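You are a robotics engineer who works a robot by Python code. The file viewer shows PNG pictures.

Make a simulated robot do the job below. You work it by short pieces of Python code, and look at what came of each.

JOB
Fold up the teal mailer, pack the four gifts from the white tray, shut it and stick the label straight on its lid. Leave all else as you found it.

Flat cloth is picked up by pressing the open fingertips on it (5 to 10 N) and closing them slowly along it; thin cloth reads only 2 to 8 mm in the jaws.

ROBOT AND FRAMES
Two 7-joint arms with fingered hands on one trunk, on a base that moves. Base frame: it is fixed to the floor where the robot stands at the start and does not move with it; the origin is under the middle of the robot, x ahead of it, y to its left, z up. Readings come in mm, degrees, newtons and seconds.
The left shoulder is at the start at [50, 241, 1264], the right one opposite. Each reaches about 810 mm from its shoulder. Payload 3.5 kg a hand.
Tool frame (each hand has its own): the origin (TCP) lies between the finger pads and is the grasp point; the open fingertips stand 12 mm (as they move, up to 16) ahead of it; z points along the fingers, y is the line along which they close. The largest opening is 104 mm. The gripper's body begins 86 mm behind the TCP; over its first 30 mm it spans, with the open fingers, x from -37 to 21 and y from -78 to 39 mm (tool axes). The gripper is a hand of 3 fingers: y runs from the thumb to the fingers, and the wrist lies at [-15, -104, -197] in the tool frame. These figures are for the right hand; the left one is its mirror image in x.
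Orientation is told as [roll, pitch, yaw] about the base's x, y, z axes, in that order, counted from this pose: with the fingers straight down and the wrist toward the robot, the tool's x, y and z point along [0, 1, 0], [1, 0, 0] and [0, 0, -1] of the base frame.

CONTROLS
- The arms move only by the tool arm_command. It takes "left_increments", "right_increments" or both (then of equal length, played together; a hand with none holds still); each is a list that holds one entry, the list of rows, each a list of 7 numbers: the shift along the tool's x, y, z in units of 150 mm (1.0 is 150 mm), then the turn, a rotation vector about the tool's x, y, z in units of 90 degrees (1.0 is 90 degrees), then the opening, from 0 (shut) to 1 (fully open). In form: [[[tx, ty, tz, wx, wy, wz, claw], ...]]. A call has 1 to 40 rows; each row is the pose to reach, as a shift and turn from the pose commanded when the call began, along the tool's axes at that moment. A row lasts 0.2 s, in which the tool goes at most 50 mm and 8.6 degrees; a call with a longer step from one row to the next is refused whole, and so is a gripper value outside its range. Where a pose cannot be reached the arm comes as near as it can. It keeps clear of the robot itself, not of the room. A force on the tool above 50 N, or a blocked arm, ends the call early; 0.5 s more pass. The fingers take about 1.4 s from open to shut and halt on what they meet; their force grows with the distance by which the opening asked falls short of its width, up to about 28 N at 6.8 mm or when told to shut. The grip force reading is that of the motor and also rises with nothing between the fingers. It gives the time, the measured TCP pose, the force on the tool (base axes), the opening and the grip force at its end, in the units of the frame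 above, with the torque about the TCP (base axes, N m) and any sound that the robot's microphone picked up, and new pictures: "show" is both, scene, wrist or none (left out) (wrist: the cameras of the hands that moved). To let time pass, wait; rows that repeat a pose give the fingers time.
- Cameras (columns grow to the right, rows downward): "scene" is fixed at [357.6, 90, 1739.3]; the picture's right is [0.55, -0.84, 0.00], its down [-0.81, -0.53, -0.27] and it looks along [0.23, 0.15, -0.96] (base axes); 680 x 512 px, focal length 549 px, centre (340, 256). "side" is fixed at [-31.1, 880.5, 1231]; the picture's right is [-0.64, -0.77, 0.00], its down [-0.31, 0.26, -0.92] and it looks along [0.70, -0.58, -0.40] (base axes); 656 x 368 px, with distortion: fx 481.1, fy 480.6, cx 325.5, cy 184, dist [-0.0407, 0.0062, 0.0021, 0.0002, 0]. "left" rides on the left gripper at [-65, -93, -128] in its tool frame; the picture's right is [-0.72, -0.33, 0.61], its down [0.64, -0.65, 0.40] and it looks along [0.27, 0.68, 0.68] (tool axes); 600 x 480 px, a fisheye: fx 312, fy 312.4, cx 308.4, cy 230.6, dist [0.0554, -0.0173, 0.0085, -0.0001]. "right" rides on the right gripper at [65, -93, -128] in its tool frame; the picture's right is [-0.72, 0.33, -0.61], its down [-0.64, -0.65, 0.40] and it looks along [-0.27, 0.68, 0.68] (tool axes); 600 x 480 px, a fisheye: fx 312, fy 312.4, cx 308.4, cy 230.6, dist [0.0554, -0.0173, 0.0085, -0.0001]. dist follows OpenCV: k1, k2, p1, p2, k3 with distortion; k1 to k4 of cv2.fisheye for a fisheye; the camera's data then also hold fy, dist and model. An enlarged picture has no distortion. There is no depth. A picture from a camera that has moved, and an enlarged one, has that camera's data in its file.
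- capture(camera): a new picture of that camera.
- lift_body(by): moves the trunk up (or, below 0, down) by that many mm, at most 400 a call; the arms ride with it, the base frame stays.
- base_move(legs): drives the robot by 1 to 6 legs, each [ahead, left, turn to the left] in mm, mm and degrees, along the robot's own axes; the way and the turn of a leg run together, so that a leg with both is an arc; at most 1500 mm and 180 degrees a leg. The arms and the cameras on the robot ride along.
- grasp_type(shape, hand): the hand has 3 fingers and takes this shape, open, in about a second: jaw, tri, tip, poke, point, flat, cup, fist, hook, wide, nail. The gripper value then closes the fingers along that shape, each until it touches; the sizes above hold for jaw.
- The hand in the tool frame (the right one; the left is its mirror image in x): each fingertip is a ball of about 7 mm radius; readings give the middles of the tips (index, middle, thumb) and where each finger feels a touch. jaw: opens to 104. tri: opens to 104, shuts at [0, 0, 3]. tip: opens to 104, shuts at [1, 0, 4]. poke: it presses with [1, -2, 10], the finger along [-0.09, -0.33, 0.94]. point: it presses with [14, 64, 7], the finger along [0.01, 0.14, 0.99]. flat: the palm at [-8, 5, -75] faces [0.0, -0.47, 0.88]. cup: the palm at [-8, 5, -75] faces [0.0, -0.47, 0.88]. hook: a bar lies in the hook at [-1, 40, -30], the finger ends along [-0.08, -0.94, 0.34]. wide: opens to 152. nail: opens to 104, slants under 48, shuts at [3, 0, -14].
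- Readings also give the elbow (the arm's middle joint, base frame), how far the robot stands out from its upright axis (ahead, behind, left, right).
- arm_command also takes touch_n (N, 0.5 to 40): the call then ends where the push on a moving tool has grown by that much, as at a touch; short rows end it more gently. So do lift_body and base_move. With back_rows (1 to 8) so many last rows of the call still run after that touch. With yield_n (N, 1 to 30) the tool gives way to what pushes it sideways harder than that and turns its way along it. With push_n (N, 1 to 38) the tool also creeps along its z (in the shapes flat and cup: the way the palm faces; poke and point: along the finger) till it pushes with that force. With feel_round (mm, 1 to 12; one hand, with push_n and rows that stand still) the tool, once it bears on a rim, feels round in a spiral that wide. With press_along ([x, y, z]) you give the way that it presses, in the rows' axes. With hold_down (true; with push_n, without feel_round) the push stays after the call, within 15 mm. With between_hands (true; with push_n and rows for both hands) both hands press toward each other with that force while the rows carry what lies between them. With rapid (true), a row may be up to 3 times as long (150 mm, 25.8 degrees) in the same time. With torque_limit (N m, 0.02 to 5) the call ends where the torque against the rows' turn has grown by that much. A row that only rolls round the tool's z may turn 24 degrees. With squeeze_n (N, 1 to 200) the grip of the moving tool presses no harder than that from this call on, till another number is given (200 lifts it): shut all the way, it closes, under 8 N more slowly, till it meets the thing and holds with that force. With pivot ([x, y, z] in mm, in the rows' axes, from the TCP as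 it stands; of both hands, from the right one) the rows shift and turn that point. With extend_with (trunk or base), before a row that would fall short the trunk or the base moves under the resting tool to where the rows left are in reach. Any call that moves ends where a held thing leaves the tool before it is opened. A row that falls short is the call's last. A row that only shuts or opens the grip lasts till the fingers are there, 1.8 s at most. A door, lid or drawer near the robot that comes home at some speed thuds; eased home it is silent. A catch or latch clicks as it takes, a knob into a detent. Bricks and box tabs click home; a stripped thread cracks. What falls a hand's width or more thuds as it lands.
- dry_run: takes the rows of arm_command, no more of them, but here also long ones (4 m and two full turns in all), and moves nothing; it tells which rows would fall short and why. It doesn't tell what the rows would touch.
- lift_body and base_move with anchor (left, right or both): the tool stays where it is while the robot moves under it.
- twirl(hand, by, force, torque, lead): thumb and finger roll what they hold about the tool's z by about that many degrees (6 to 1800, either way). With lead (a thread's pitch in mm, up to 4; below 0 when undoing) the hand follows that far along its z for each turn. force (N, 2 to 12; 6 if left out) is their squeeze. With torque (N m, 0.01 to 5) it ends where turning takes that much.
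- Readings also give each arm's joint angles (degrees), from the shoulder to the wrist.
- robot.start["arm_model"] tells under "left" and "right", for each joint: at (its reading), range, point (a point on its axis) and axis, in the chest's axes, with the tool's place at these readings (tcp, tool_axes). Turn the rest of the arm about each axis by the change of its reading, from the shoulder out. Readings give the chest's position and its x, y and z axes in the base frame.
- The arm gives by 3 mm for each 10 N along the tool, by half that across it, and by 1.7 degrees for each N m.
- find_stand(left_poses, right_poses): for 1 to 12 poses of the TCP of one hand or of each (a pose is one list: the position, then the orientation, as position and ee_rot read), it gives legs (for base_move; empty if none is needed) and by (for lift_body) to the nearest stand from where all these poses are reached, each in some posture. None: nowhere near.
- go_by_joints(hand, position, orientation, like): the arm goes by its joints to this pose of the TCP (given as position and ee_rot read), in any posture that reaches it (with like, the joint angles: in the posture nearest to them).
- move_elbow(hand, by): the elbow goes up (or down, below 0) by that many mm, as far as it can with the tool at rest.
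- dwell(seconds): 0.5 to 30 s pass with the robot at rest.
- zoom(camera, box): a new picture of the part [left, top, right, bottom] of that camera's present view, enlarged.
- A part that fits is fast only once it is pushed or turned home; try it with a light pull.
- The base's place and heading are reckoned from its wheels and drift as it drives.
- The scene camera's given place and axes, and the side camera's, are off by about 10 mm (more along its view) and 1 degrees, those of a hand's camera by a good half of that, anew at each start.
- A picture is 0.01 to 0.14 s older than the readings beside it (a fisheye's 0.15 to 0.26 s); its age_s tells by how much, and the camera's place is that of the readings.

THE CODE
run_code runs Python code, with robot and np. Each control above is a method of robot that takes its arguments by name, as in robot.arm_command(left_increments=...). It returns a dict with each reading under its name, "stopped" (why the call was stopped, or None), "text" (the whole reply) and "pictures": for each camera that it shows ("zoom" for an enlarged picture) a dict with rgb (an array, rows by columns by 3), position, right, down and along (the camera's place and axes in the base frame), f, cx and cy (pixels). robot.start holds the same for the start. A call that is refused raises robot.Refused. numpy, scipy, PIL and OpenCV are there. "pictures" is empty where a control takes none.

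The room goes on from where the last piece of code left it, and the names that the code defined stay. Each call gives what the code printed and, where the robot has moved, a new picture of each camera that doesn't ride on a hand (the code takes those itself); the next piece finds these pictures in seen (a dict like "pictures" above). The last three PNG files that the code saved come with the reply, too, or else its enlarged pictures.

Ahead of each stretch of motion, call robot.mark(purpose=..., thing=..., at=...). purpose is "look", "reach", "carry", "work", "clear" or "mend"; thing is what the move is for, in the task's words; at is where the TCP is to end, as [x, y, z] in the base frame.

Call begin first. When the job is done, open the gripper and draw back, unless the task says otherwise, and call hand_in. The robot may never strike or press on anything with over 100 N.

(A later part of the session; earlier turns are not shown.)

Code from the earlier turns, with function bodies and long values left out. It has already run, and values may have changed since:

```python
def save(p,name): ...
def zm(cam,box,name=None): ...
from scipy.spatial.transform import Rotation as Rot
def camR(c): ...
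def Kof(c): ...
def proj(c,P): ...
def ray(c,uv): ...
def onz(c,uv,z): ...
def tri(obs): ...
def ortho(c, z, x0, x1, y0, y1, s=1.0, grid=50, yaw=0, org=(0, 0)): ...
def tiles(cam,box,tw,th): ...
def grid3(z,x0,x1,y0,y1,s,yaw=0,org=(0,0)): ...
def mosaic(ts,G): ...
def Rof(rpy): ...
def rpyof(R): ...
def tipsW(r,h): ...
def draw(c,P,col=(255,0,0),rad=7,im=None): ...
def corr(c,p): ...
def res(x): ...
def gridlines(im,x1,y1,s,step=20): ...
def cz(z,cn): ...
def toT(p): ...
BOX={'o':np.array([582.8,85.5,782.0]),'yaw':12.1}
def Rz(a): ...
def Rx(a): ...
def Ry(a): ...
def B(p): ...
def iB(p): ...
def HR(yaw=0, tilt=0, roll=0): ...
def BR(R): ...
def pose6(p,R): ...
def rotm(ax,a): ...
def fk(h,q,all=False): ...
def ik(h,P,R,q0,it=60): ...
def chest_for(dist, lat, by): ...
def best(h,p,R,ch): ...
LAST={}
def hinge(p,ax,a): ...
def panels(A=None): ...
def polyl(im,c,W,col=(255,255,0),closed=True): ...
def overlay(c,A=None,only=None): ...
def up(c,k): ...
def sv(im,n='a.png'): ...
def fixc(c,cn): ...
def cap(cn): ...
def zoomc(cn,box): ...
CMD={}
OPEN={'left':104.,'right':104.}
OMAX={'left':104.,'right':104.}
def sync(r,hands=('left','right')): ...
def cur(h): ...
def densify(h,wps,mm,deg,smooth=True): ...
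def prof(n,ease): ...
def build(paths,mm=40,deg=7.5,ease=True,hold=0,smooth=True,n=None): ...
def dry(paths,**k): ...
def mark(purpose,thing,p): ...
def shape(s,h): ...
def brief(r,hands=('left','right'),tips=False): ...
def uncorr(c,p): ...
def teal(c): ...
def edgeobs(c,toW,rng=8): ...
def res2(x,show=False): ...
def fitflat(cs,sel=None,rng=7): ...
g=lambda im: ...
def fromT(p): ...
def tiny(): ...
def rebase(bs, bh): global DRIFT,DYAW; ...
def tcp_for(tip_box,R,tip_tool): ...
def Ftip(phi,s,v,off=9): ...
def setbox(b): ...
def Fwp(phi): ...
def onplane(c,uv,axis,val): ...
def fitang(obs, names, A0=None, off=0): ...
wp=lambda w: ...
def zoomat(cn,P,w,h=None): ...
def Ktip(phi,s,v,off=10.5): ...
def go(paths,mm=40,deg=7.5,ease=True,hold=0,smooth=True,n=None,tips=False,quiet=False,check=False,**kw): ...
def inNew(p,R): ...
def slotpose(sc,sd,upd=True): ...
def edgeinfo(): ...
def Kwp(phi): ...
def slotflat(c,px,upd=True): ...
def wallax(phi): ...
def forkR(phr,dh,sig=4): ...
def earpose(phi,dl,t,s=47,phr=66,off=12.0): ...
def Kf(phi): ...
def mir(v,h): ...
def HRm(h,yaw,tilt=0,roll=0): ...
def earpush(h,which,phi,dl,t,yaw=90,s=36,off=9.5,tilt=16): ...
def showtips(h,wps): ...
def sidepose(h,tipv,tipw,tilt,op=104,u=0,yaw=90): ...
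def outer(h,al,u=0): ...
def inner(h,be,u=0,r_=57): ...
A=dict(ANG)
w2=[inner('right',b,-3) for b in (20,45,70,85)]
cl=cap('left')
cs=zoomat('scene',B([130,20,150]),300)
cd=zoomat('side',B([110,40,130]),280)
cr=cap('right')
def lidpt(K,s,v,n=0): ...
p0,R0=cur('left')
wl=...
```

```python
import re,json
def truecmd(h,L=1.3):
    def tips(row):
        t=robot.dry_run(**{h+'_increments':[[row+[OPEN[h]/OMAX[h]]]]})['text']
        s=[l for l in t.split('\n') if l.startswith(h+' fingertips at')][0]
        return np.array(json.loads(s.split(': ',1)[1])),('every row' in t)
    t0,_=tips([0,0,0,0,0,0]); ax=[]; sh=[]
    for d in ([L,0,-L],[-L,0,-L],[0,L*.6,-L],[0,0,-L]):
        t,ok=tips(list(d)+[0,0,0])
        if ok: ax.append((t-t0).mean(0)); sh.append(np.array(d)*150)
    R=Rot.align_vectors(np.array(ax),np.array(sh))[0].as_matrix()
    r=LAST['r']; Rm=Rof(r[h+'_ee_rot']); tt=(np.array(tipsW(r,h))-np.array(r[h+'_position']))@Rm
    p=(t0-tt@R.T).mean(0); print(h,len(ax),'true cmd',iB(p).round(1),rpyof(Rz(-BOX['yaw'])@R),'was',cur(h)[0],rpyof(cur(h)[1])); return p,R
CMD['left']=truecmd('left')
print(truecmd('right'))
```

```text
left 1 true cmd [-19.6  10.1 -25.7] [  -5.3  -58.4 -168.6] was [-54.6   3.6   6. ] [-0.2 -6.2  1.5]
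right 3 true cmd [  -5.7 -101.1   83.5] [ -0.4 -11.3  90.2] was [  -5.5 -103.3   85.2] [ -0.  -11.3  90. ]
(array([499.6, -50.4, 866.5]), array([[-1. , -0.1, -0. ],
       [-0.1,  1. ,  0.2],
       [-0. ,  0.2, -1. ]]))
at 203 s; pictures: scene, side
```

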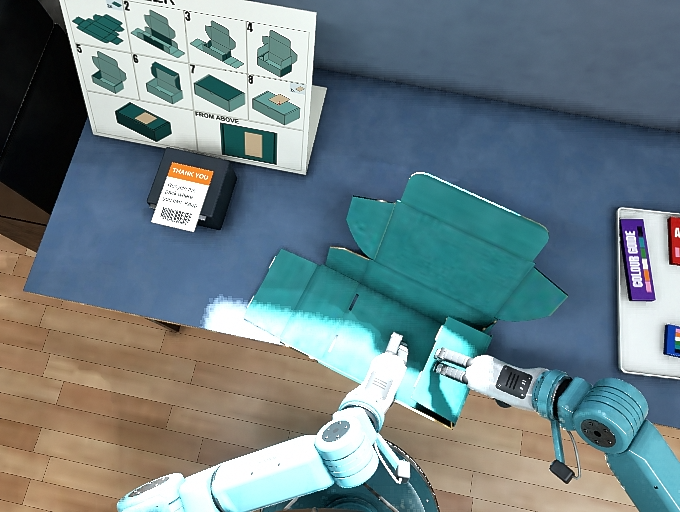

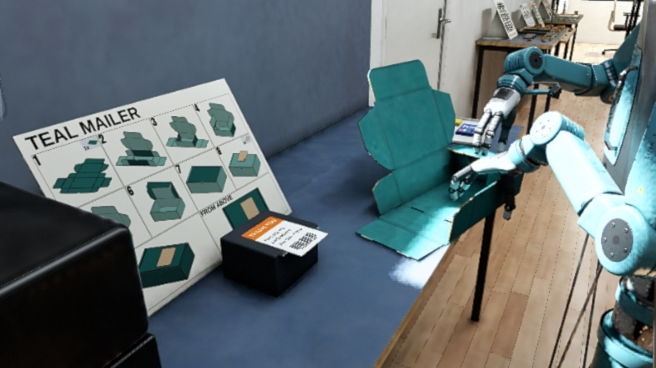

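```python
def truecmd(h,quiet=False):
    def tips(row):
        t=robot.dry_run(**{h+'_increments':[[row+[OPEN[h]/OMAX[h]]]]})['text']
        s=[l for l in t.split('\n') if l.startswith(h+' fingertips at')][0]
        return np.array(json.loads(s.split(': ',1)[1])),('every row' in t)
    ax=[]; sh=[]
    for d in ([0,0,0],[1,.6,0],[-1,.6,0],[0,1.2,0],[0,.8,-1],[1,.6,-1],[-1,.6,-1],[0,-1,-.5],[0,0,-1],[0,0,.6]):
        t,ok=tips([float(x) for x in d]+[0,0,0])
        if ok: ax.append(t.mean(0)); sh.append(np.array(d)*150.)
    ax=np.array(ax); sh=np.array(sh)
    R=Rot.align_vectors(ax-ax.mean(0),sh-sh.mean(0))[0].as_matrix()
    r=LAST['r']; Rm=Rof(r[h+'_ee_rot']); tt=((np.array(tipsW(r,h))-np.array(r[h+'_position']))@Rm).mean(0)
    p=(ax-(sh+tt)@R.T); res=np.abs(p-p.mean(0)).max(); p=p.mean(0)
    if not quiet: print(h,len(ax),'res',res.round(1),'true cmd',iB(p).round(1),rpyof(Rz(-BOX['yaw'])@R))
    assert len(ax)>=4 and res<2.5
    return p,R
sync(LAST['r'],['left'])
CMD['left']=truecmd('left'); CMD['right']=truecmd('right'); tiny()
```

```text
left 8 res 0.3 true cmd [-54.2   4.5  -7.6] [-0.1 -3.5  1.3]
right 8 res 0.3 true cmd [  -5.8 -101.3   83.3] [ -0.3 -11.3  90.2]
at 207 s; pictures: scene, side, t.png
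```

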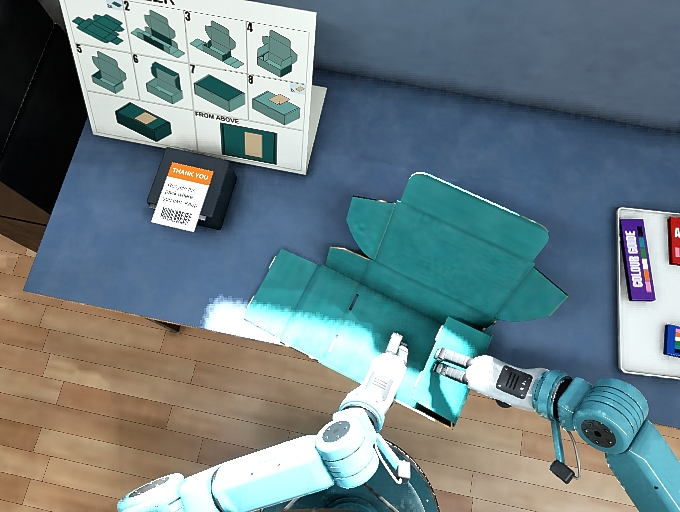

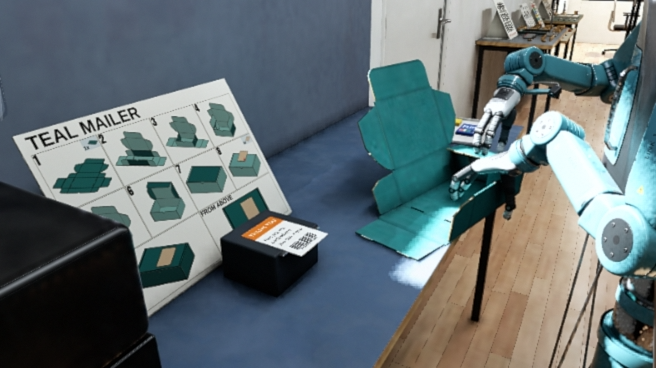

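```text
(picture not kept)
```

```python
wl=[(np.array([-53,7,40]),HR(0,4),104),(np.array([-42,35,112]),HR(0,3),100),(np.array([25,115,190]),HR(0,-4),85),(np.array([105,148,228]),HR(0,-10),70),(lidpt(66,226,150),HR(0,-12),60),(lidpt(66,175,150),HR(0,-12),36)]
mark('reach','left dust flap of the mailer, to hold the back wall upright',wl[-1][0])
r=go({'left':wl},check=True,tips=True); brief(r,['right'],True)
A.update(K=66,F=83)
cs=zoomat('scene',B([60,20,100]),320); sv(overlay(dict(cs,rgb=g(cs['rgb'])),A),'a.png')
cd=zoomat('side',B([70,40,110]),280); sv(overlay(dict(cd,rgb=g(cd['rgb'])),A),'b.png')
cl=cap('left'); sv(g(cl['rgb']),'c.png')
```

```text
t 210.0 stopped: None
  left box [148.9 151.5 159.4] rpy [-0. 12.  0.] F [-0.3 -0.8 -0.7] M [-22. -18.  10.] w 38.3 g 5.1 q [ 61.  16. -41.  84.  35. -94.  25.] elb [-152.  267.  269.]
    tips [172.7 145.  150.3] [174.1 162.7 151.2] [123.5 151.  161.6]
  extra {'right_touch': [None, [-8.7, 47.2, 11.7], None], 'stops so far': '1, the hardest at 50 N'}
t 210.0 stopped: None
  right box [  -5.3 -104.9   87.8] rpy [ -0.7 -12.3  90.3] F [-0.8  1.1  7. ] M [352.   4.  70.] w 77.7 g 0.0 q [ 24.  42. -36. 122.  68. -61. -31.] elb [-136. -480.  208.]
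    tips [-12.2 -59.1  94.3] [  5.  -59.3  93.9] [  -5.2 -150.5   74.4]
  extra {'right_touch': [None, [-8.7, 47.2, 11.7], None], 'stops so far': '1, the hardest at 50 N'}
at 210 s; pictures: scene, side, a.png, b.png, c.png
```

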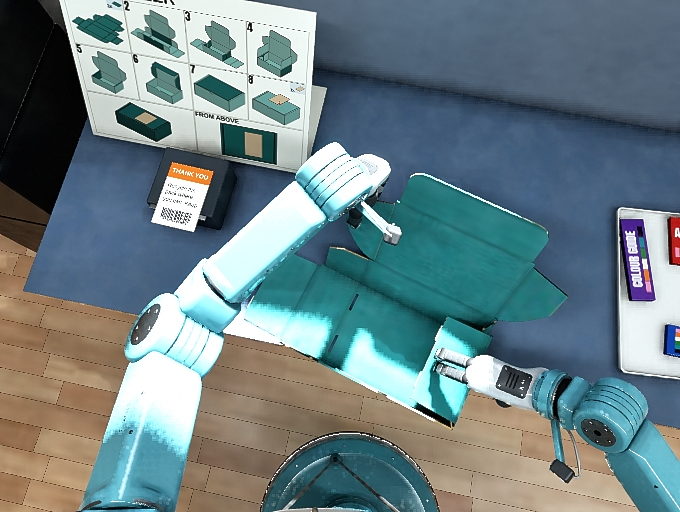

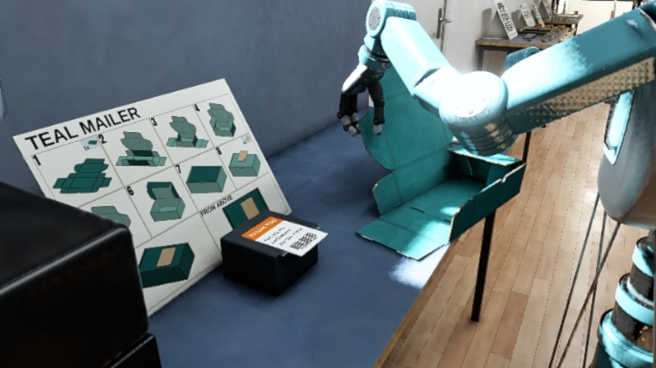

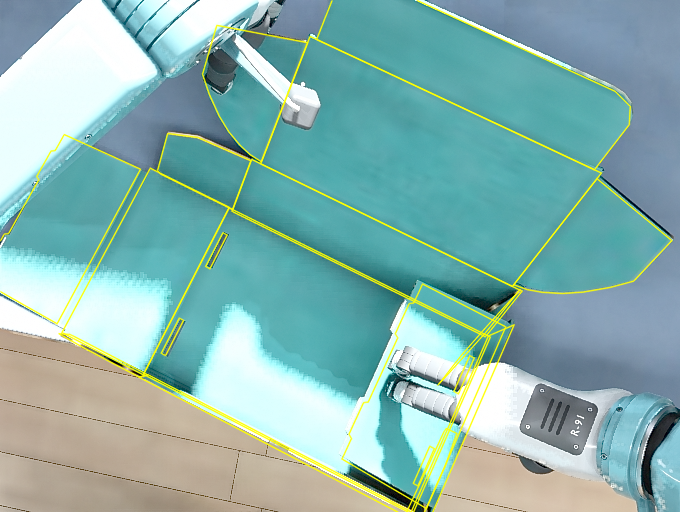

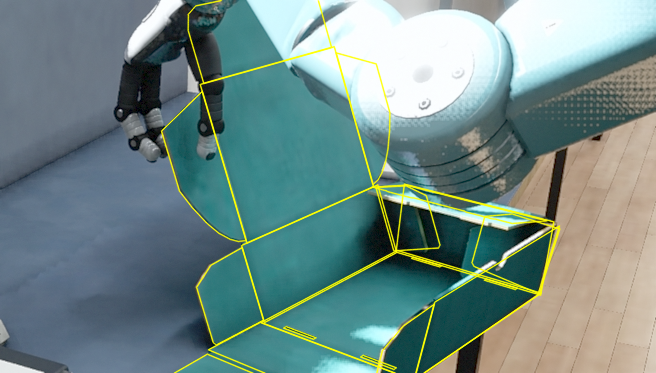

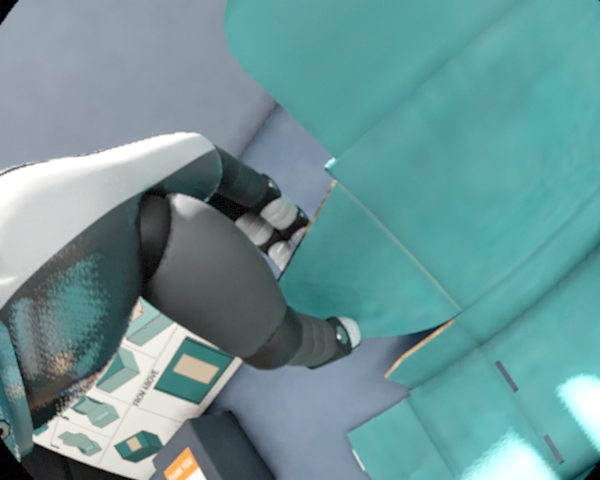

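```python
mark('work','back wall of the mailer, held upright by the dust flap',lidpt(90,173.5,150))
pr,Rr=cur('right')
r=go({'left':[(None,None,0)],'right':[(pr+[0,0,4],Rr)]},squeeze_n=14,n=3,hold=1,tips=True)
r=go({'left':[(lidpt(k,s,150),HR(0,t)) for k,s,t in ((72,174,-7),(78,173.7,-2),(84,173.5,2),(90,173.5,6))]},mm=14,tips=True); brief(r,['right'])
A.update(K=88,F=83,KR=105)
cs=zoomat('scene',B([30,-40,80]),260); sv(overlay(dict(cs,rgb=g(cs['rgb'])),A),'a.png')
cd=zoomat('side',B([50,0,90]),230); sv(overlay(dict(cd,rgb=g(cd['rgb'])),A),'b.png')
cl=cap('left'); sv(g(cl['rgb']),'c.png')
```

```text
t 211.3 stopped: None
  left box [149.  151.5 159.5] rpy [-0. 12.  0.] F [1.1 0.1 0.1] M [ 1. 10.  0.] w 3.6 g 0.0 q [ 61.  16. -41.  83.  35. -94.  25.] elb [-152.  267.  269.]
    tips [154.4 145.9 154. ] [156.6 162.5 154.1] [137.9 152.1 159.3]
  right box [  -4.8 -104.8   89. ] rpy [ -0.4 -11.9  90.3] F [-1.5  0.8  4.2] M [227. -43.  60.] w 77.2 g 0.1 q [ 24.  42. -36. 122.  68. -62. -30.] elb [-134. -481.  207.]
    tips [-11.8 -59.1  95.2] [  5.5 -59.2  94.7] [  -4.7 -150.5   75.9]
  extra {'left_touch': [[-5.9, -0.5, 2.5], None, [0.2, -3.4, 5.1]], 'right_touch': [None, [-8.2, 46.0, 12.4], None], 'stops so far': '1, the hardest at 50 N'}
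t 213.3 stopped: None
  left box [ 78.5 149.7 173.9] rpy [-0.  -6.  -0.2] F [0.3 0.8 1.9] M [ -3. -30.  40.] w 0.1 g 13.7 q [ 44.  29. -38. 120.  25. -90.  36.] elb [-237.  321.  220.]
    tips [ 83.2 144.2 170.5] [ 83.5 160.5 171.1] [ 70.  150.2 169.8]
  extra {'left_touch': [[-6.7, -0.5, 3.3], [12.0, -0.2, 3.2], [-0.5, -3.3, 3.0]], 'right_touch': [None, [-8.3, 47.0, 11.8], None], 'stops so far': '1, the hardest at 50 N'}
t 213.3 stopped: None
  right box [  -4.6 -105.4   87.3] rpy [ -0.3 -11.5  90.1] F [-0.  -1.   1.8] M [ 68. -27.  20.] w 77.7 g 0.2 q [ 24.  42. -36. 122.  68. -62. -30.] elb [-136. -483.  207.]
  extra {'left_touch': [[-6.7, -0.5, 3.3], [12.0, -0.2, 3.2], [-0.5, -3.3, 3.0]], 'right_touch': [None, [-8.3, 47.0, 11.8], None], 'stops so far': '1, the hardest at 50 N'}
at 213 s; pictures: scene, side, a.png, b.png, c.png
```

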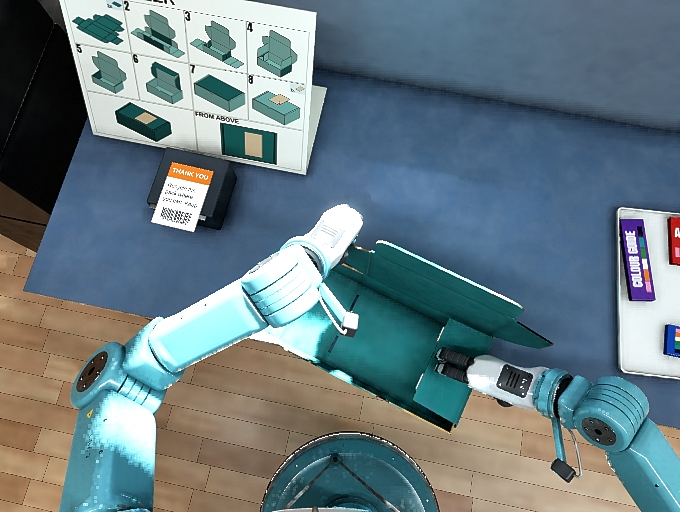

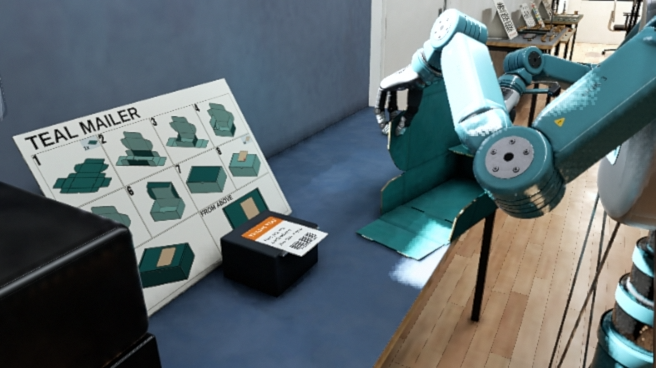

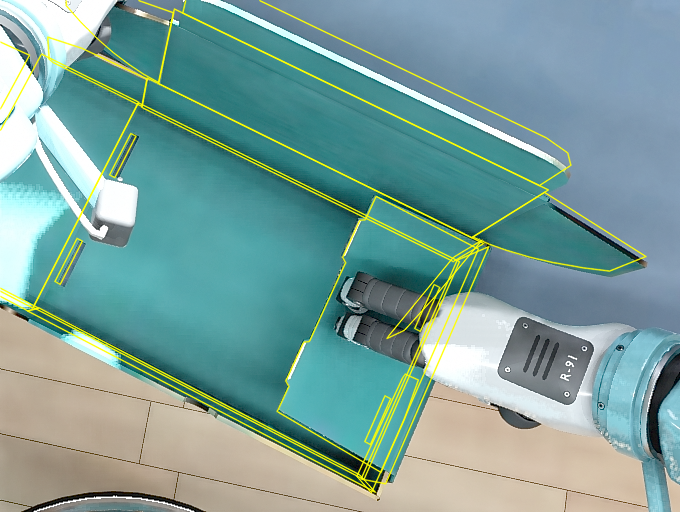

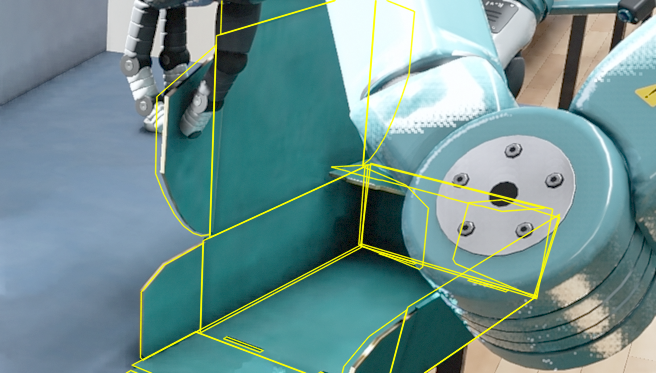

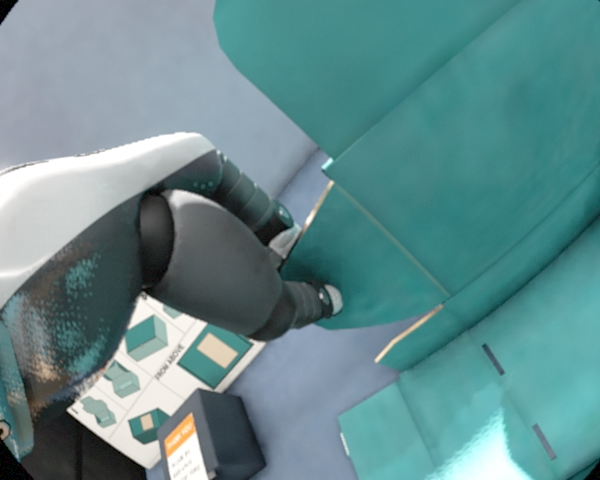

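```python
w3=[inner('right',b,0) for b in (100,115,135,152)]
print([(w[0].round(),round(w[2])) for w in w3])
mark('work','right side wall of the mailer',w3[-1][0])
r=go({'right':w3},mm=9,deg=4,check=True,tips=True,squeeze_n=15,hold=1); brief(r,['left'])
A.update(SR=90,AR=85,IR=67,F=82,KR=92)
cs=zoomat('scene',B([0,-100,60]),150,140); sv(overlay(dict(cs,rgb=g(cs['rgb'])),A),'a.png')
cd=zoomat('side',B([30,-90,60]),130); sv(g(cd['rgb']),'b.png')
cr=cap('right'); sv(g(cr['rgb']),'c.png')
```

```text
[(array([ -3., -92.,  76.]), 58), (array([ -3., -93.,  65.]), 55), (array([ -3., -98.,  48.]), 46), (array([  -3., -104.,   37.]), 35)]
t 215.6 stopped: None
  right box [  -1.3 -102.4   50.6] rpy [-0.3 -1.6 90.3] F [-1.5  3.5 25.1] M [524.  17. -10.] w 39.7 g 5.1 q [ 29.  37. -43. 117.  59. -68. -26.] elb [-119. -454.  199.]
    tips [ -7.1 -76.3  48.1] [  9.6 -73.8  48.9] [  -1.7 -127.2   46.3]
  extra {'left_touch': [[-5.6, -0.5, 3.5], [11.5, -0.4, 2.5], [0.1, -3.0, 2.6]], 'right_touch': [[7.8, 23.6, 9.3], [-10.3, 25.3, 9.7], [0.5, -18.6, 2.7]], 'stops so far': '1, the hardest at 50 N'}
t 215.6 stopped: None
  left box [ 77.  149.7 174.4] rpy [ 0.  -5.9 -0.2] F [1.3 0.7 2.6] M [ 35. -54.  30.] w 0.1 g 13.7 q [ 44.  29. -38. 120.  25. -90.  36.] elb [-237.  321.  220.]
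  extra {'left_touch': [[-5.6, -0.5, 3.5], [11.5, -0.4, 2.5], [0.1, -3.0, 2.6]], 'right_touch': [[7.8, 23.6, 9.3], [-10.3, 25.3, 9.7], [0.5, -18.6, 2.7]], 'stops so far': '1, the hardest at 50 N'}
at 216 s; pictures: scene, side, a.png, b.png, c.png
```

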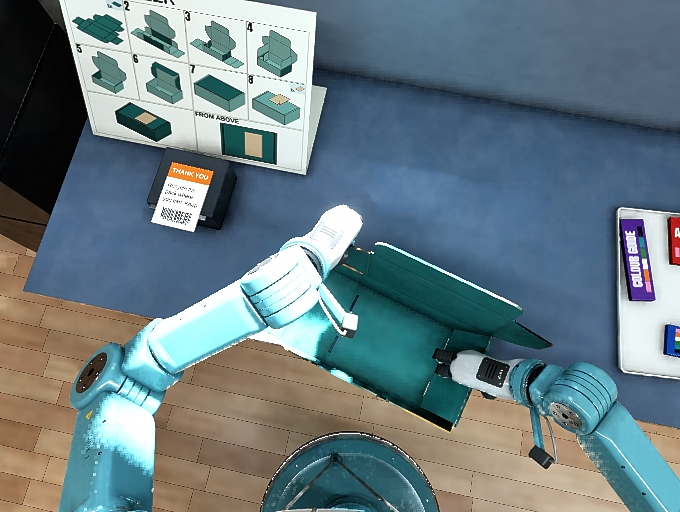

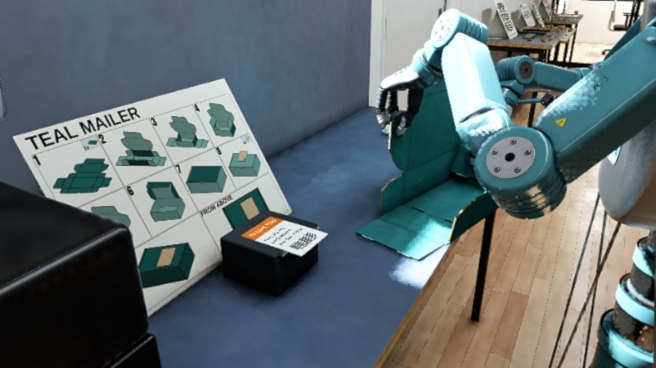

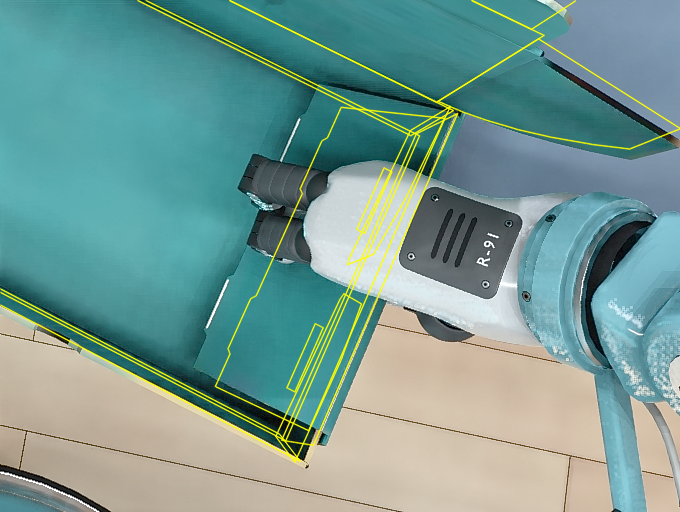

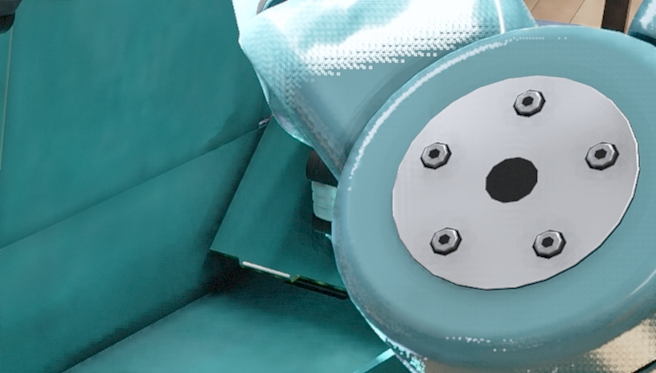

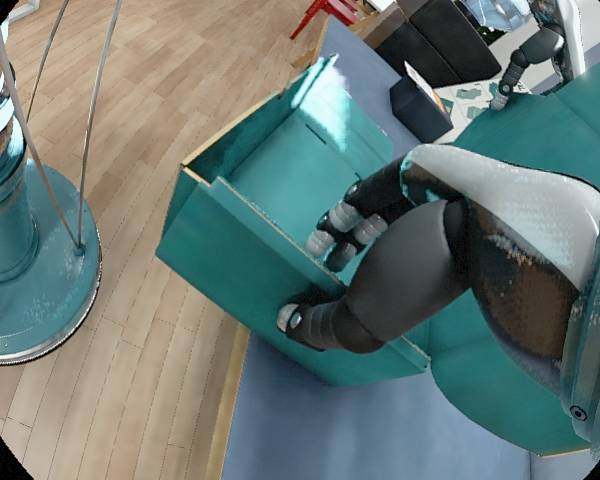

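```python
cz=zoomat('right',B([-65,-115,65]),130,130); sv(g(cz['rgb']),'a.png')
cz2=zoomat('right',B([70,-115,65]),130,130); sv(g(cz2['rgb']),'b.png')
cl=cap('left'); print(proj(cl,B([40,-90,40])),proj(cl,B([-40,-90,40])))
cs=zoomat('scene',B([0,-95,60]),113,113); sv(g(cs['rgb']),'c.png')
```

```text
[[663.3 178.8]] [[744.5 242.9]]
at 216 s; pictures: a.png, b.png, c.png
```

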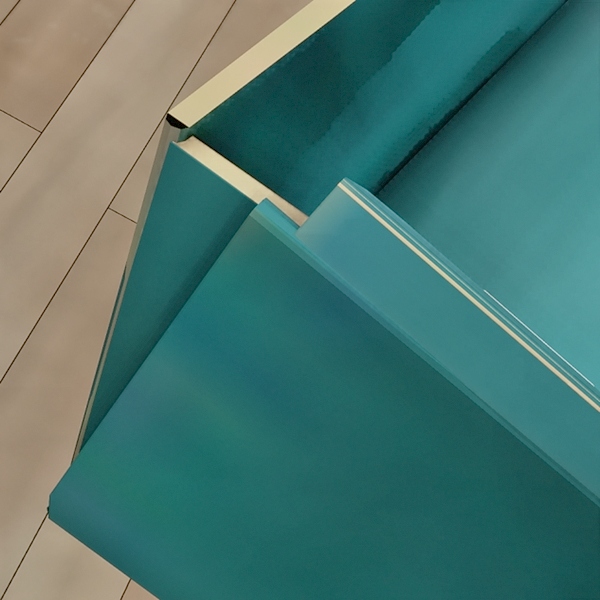

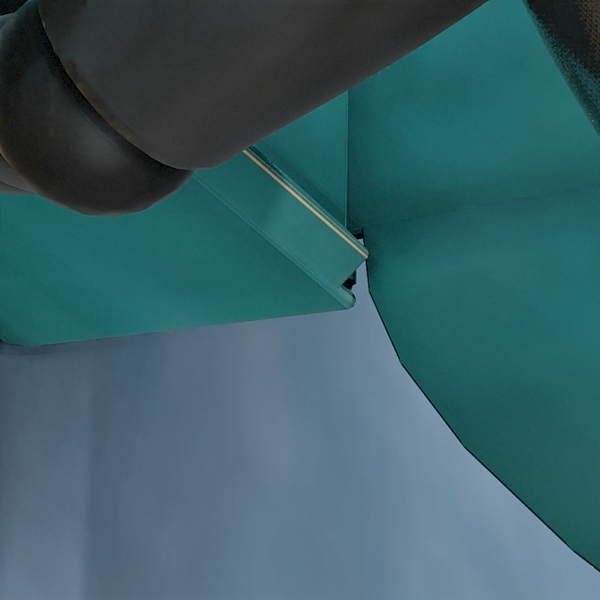

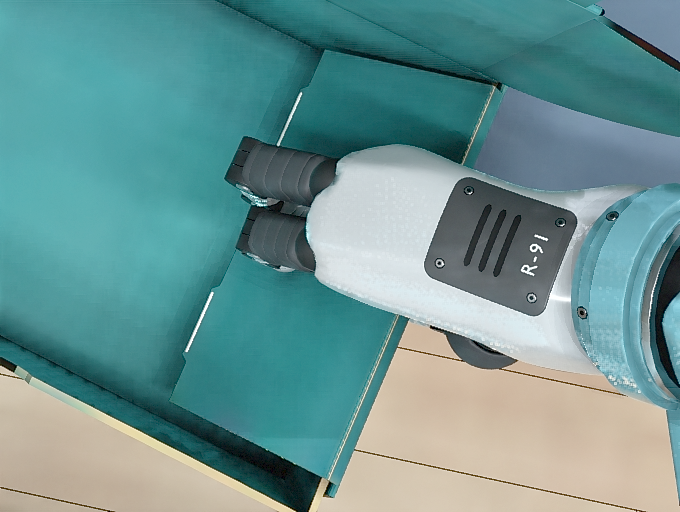

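```python
obs=[(cs,(170,402),'IR',(-71,-273.5)),(cs,(323,50),'IR',(71,-273.5)),(cs,(327,480),'IR',(-73.5,-201)),(cs,(497,86),'IR',(73.5,-201)),(cs,(333,495),'SR',(-78,-194)),
     (cz,(175,118),'F',(-151.5,-115.5)),(cz,(260,205),'SR',(-78,-194)),(cz,(345,184),'IR',(-73.5,-201)),(cz2,(367,255),'IR',(73.5,-201)),(cz2,(350,302),'SR',(78,-194))]
F_=fitang(obs,['SR','AR','IR','F'],dict(A,AR=60,IR=75))
A.update(F_)
sv(overlay(dict(cz,rgb=g(cz['rgb'])),A),'a.png'); sv(overlay(dict(cs,rgb=g(cs['rgb'])),A),'c.png')
cd=zoomat('side',B([55,-80,35]),60); im=cd['rgb'].astype(float); im=np.clip(255*(im/im.max())**0.45*1.3,0,255).astype(np.uint8); sv(overlay(dict(cd,rgb=im),A,only=['KR','IR','K','base']),'b.png')
```

```text
{'SR': np.float64(89.8), 'AR': np.float64(33.2), 'IR': np.float64(100.2), 'F': np.float64(81.2)} res 3.4
at 216 s; pictures: a.png, c.png, b.png
```

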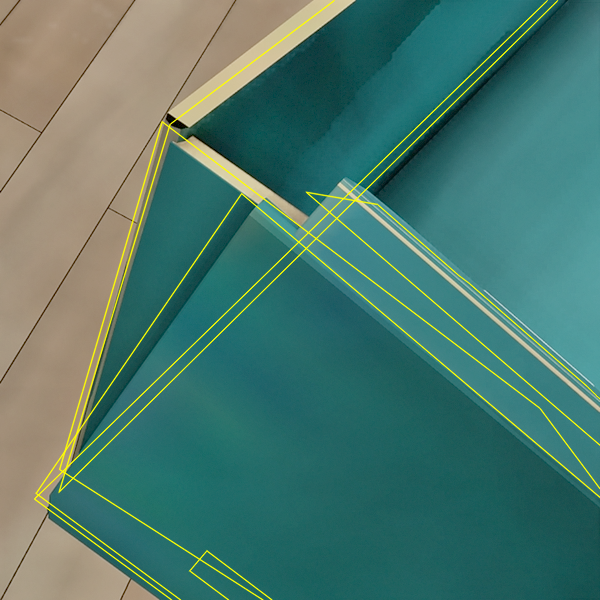

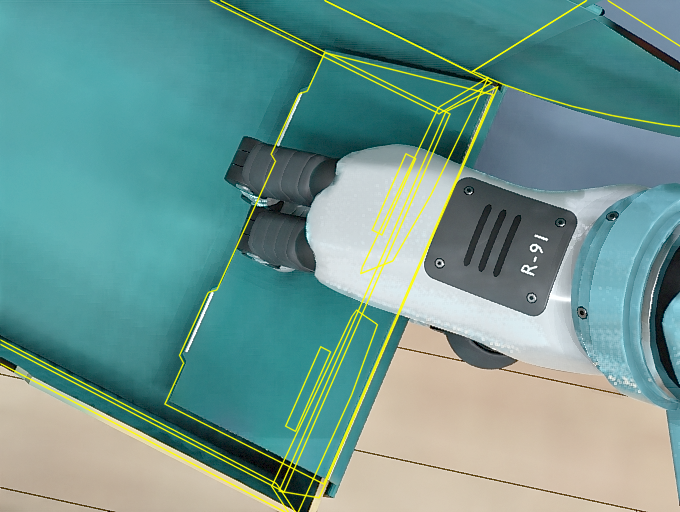

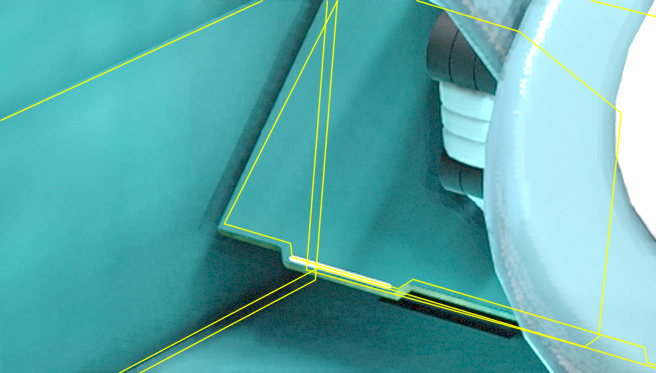

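```python
pr,Rr=cur('right'); print(pr,rpyof(Rr))
mark('mend','right side wall of the mailer, jammed on the front ear',[-3,-103,51])
r=go({'right':[(np.array([-2.5,-103,51.]),Rr)]},n=3,hold=2,tips=True); brief(r,['left'])
TH=np.array([0,-1,2.5])
def thumbpose(p,yaw,tilt,op,roll=0,h='right'):
    R=HRm(h,yaw,tilt,roll); t=np.array([0,-(op/2+7.5),2.5]); return (np.array(p,float)-R@t,R,op)
old=dict(o=BOX['o'].copy(),yaw=BOX['yaw'])
def moved(th,sh):
    f=lambda p,R:(Rz(th)@p+np.array(sh),Rz(th)@R); return f
f=moved(27,[10,0,0])
seq=[moved(27*k,[10*k,0,0])(*cur('right')) for k in (.33,.67,1)]
for nm,ws in (('thumb',[thumbpose([5,-117,86],100,0,70),thumbpose([5,-117,86],130,-5,104),thumbpose([5,-117,86],160,-15,104)]),
              ('fing',[(np.array([-20,-130,80.]),HR(60,15),60),(np.array([-50,-110,70.]),HR(-10,18),90)])):
    dry({'right':seq+[f(w[0],w[1])+(w[2],) for w in ws]})
dry({'left':[moved(27*k,[10*k,0,0])(*cur('left')) for k in (.33,.67,1)]})
print(robot.start['arm_model']['right'])
```

```text
[  -2.5 -103.7   37.2] [ 0.  0. 90.]
t 216.7 stopped: None
  right box [  -0.4 -105.3   51.7] rpy [ 0.2 -0.3 90. ] F [1.3 3.  2.4] M [119. -12.  40.] w 39.9 g 4.8 q [ 29.  37. -44. 118.  59. -70. -25.] elb [-117. -454.  199.]
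    tips [ -6.  -77.8  48.2] [ 11.  -76.4  47.3] [  -0.9 -130.2   48. ]
  extra {'left_mean force': [0.28, -0.93, 1.96], 'left_touch': [[-5.5, -0.3, 4.2], [10.7, 0.1, 2.8], [0.6, -3.4, 3.1]], 'right_mean force': [0.55, 2.77, 1.96], 'right_touch': [[6.1, 23.5, 7.5], [-12.1, 28.5, 11.9], [0.4, -18.9, 3.4]], 'stops so far': '1, the hardest at 50 N'}
t 216.7 stopped: None
  left box [ 77.1 147.9 174.7] rpy [ 0.  -5.9 -0.2] F [ 1.1 -1.   2.4] M [  0.   0. -20.] w 0.1 g 14.8 q [ 44.  29. -38. 120.  25. -90.  36.] elb [-235.  320.  219.]
  extra {'left_mean force': [0.28, -0.93, 1.96], 'left_touch': [[-5.5, -0.3, 4.2], [10.7, 0.1, 2.8], [0.6, -3.4, 3.1]], 'right_mean force': [0.55, 2.77, 1.96], 'right_touch': [[6.1, 23.5, 7.5], [-12.1, 28.5, 11.9], [0.4, -18.9, 3.4]], 'stops so far': '1, the hardest at 50 N'}
16 rows: every row is in reach
right fingertips at the last pose, as now bent (base frame): [[493.0, -71.0, 845.0], [488.0, -55.0, 845.0], [541.0, -56.0, 860.0]]
19 rows: every row is in reach
right fingertips at the last pose, as now bent (base frame): [[545.0, -55.0, 858.0], [554.0, -70.0, 858.0], [502.0, -79.0, 843.0]]
5 rows: every row is in reach
left fingertips at the last pose, as now bent (base frame): [[495.0, 218.0, 951.0], [487.0, 232.0, 952.0], [482.0, 216.0, 951.0]]
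{'at': [20.99, -1.5, -30.88, 132.87, -12.94, -114.89, 23.24], 'range': [[-66.0, 170.0], [-23.0, 147.0], [-147.0, 147.0], [2.0, 144.0], [-164.0, 164.0], [-115.0, 115.0], [-172.0, 172.0]], 'point': [[20.0, -173.5, 0.0], [20.0, -240.5, 0.0], [52.4, -238.1, -84.4], [150.9, -217.9, -272.3], [204.3, -175.4, -208.2], [268.7, -107.6, -43.6], [305.4, -107.6, -84.6]], 'axis': [[0.0, -1.0, 0.0], [-0.9336, 0.0, -0.3582], [0.3581, 0.0262, -0.9333], [0.4872, -0.858, 0.1628], [0.3402, 0.3582, 0.8695], [0.2946, -0.9187, 0.2631], [0.6668, 0.0004, -0.7452]], 'slides': [False, False, False, False, False, False, False], 'tcp': [389.4, -92.4, -231.4], 'tool_axes': [[-0.0007, 1.0, 0.0], [0.9965, 0.0007, 0.0841], [0.0841, 0.0, -0.9965]]}
at 217 s; pictures: scene, side
```

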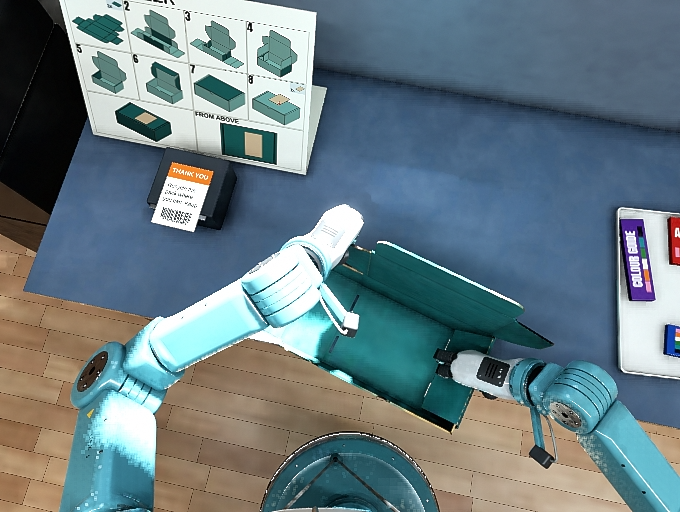

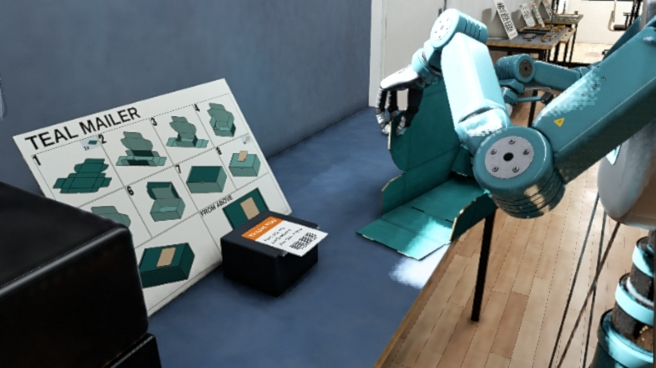

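```python
def carry(th,sh,hands=('left','right'),dz=0,N=4):
    out={}
    for h in hands:
        p,R=cur(h); out[h]=[(Rz(th*k/N)@p+np.array(sh,float)*k/N+[0,0,dz*(0<k<N)],Rz(th*k/N)@R) for k in range(1,N+1)]
    return out
P_=carry(27,[10,0,0],dz=0.7)
mark('carry','mailer, turned so its right wall stands on the table',P_['right'][-1][0])
r=go(P_,n=10,check=True,tips=True,hold=1)
BOX['o']=B([10,0,0]); BOX['yaw']=BOX['yaw']+27; edgeinfo(); brief(r,tips=True)
A.update(F=80,AR=40,IR=92)
cs=zoomat('scene',B([0,0,40]),330); sv(overlay(dict(cs,rgb=g(cs['rgb'])),A),'a.png')
cl=cap('left'); sv(overlay(dict(cl,rgb=g(cl['rgb'])),A),'b.png')
cr=cap('right'); sv(overlay(dict(cr,rgb=g(cr['rgb'])),A),'c.png')
```

```text
t 219.3 stopped: None
  left box [ 10.9 167.3 174.7] rpy [-0.2 -6.2 27. ] F [ 1.4 -3.7  3.2] M [ -6. -60.  10.] w 0.1 g 13.8 q [  38.   27.  -41.  134.    6. -113.   58.] elb [-253.  305.  199.]
    tips [ 17.6 164.5 171.3] [ 10.8 178.8 171.4] [  3.2 163.9 170.6]
  right box [ 54.9 -96.8  52.5] rpy [ -0.2  -0.4 116.9] F [-0.8  4.2  2.8] M [ 82.  12. -20.] w 39.3 g 5.0 q [ 45.  29. -47.  92.  79. -81. -61.] elb [ -57. -404.  220.]
    tips [ 37.6 -74.7  49. ] [ 51.4 -66.4  50. ] [  64.6 -118.9   50. ]
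  extra {'left_touch': [[-4.5, 0.5, 3.9], [11.7, -0.5, 3.2], [-0.4, -3.3, 2.8]], 'right_touch': [[6.3, 22.7, 6.9], [-8.6, 26.0, 10.7], [0.5, -16.5, 1.7]], 'stops so far': '1, the hardest at 50 N'}
{'o': array([504.9,  51.8, 783. ]), 'yaw': np.float64(32.85592926406323)} rel table 11.7 edge u at v=273,0,-273 [16.1, -40.3, -96.6]
t 219.3 stopped: None
  left box [ 76.8 148.6 174.7] rpy [-0.2 -6.2  0. ] F [-0.4 -3.9  3.2] M [-33. -50.  10.] w 0.1 g 13.8 q [  38.   27.  -41.  134.    6. -113.   58.] elb [-95. 391. 199.]
    tips [ 81.5 143.1 171.3] [ 81.9 158.9 171.4] [ 68.3 149.1 170.6]
  right box [  -3.9 -106.6   52.5] rpy [-0.2 -0.4 89.9] F [1.2 4.1 2.8] M [ 78. -27. -20.] w 39.3 g 5.0 q [ 45.  29. -47.  92.  79. -81. -61.] elb [-243. -329.  220.]
    tips [ -9.4 -79.1  49. ] [  6.7 -77.9  50. ] [  -5.3 -130.7   50. ]
  extra {'left_touch': [[-4.5, 0.5, 3.9], [11.7, -0.5, 3.2], [-0.4, -3.3, 2.8]], 'right_touch': [[6.3, 22.7, 6.9], [-8.6, 26.0, 10.7], [0.5, -16.5, 1.7]], 'stops so far': '1, the hardest at 50 N'}
at 219 s; pictures: scene, side, a.png, b.png, c.png
```

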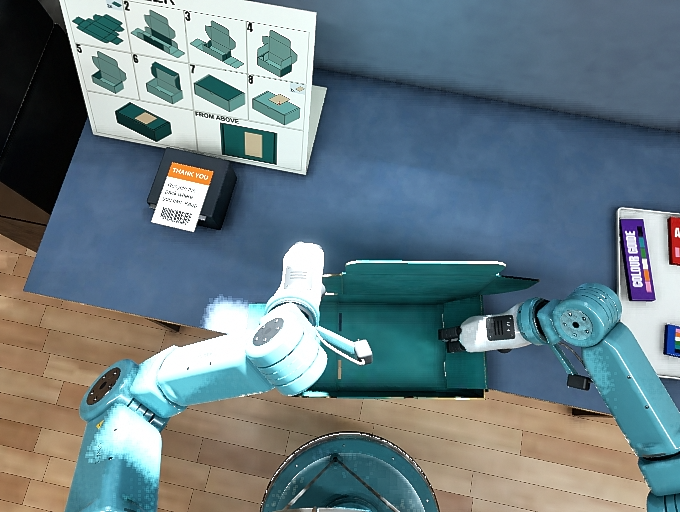

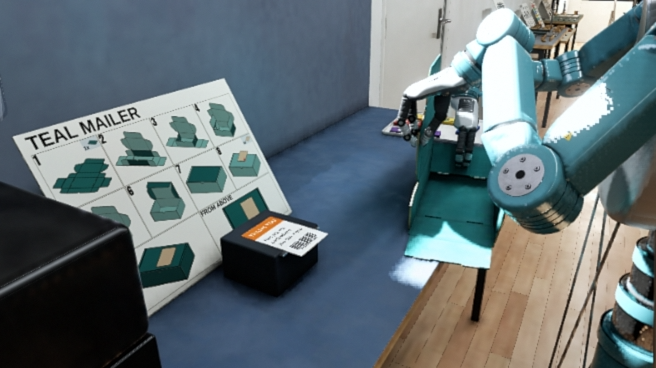

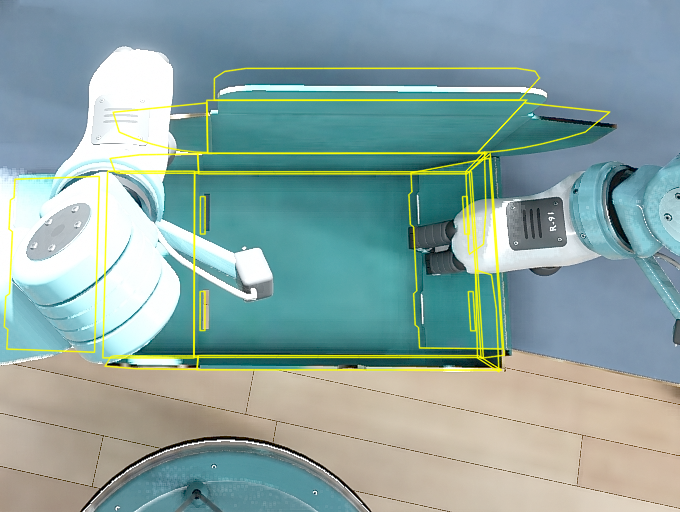

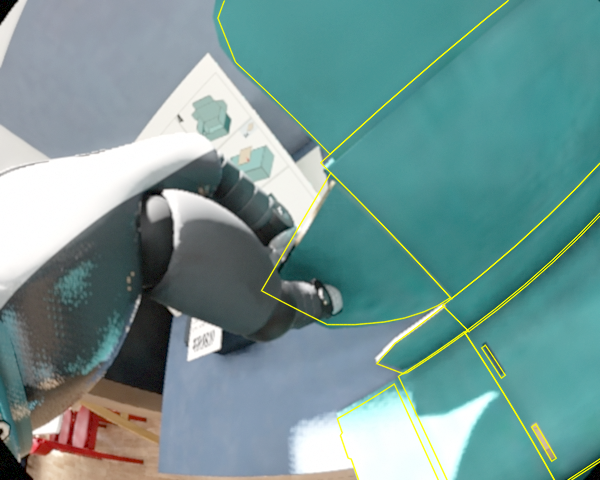

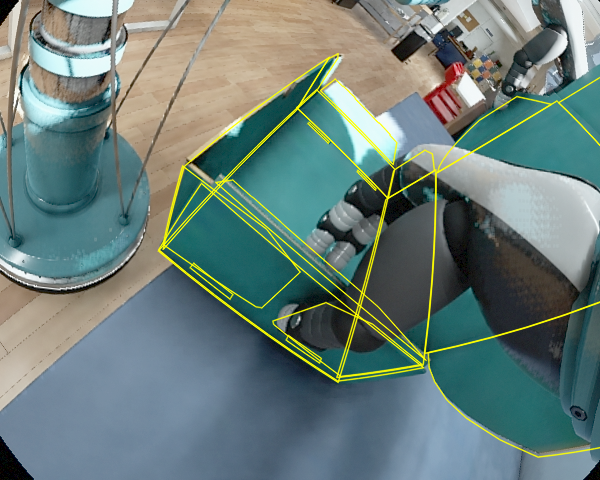

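```python
r=LAST['r']
CMD['right']=truecmd('right'); CMD['left']=truecmd('left')
cz=zoomat('right',B([-65,-115,45]),150,150); sv(overlay(dict(cz,rgb=g(cz['rgb'])),A,only=['base','F','SR','IR']),'a.png')
cz2=zoomat('left',B([0,112,0]),170,170); sv(overlay(dict(cz2,rgb=g(cz2['rgb'])),A),'b.png')
cz3=zoomat('right',B([60,-119,30]),170,170); sv(overlay(dict(cz3,rgb=g(cz3['rgb'])),A,only=['base','SR','IR']),'c.png')
```

```text
right 10 res 0.3 true cmd [  -4.  -106.3   50.9] [-0.  0. 90.]
left 9 res 0.4 true cmd [ 78.1 150.3 171.8] [-0.  -6.   0.1]
at 219 s; pictures: scene, side, a.png, b.png, c.png
```

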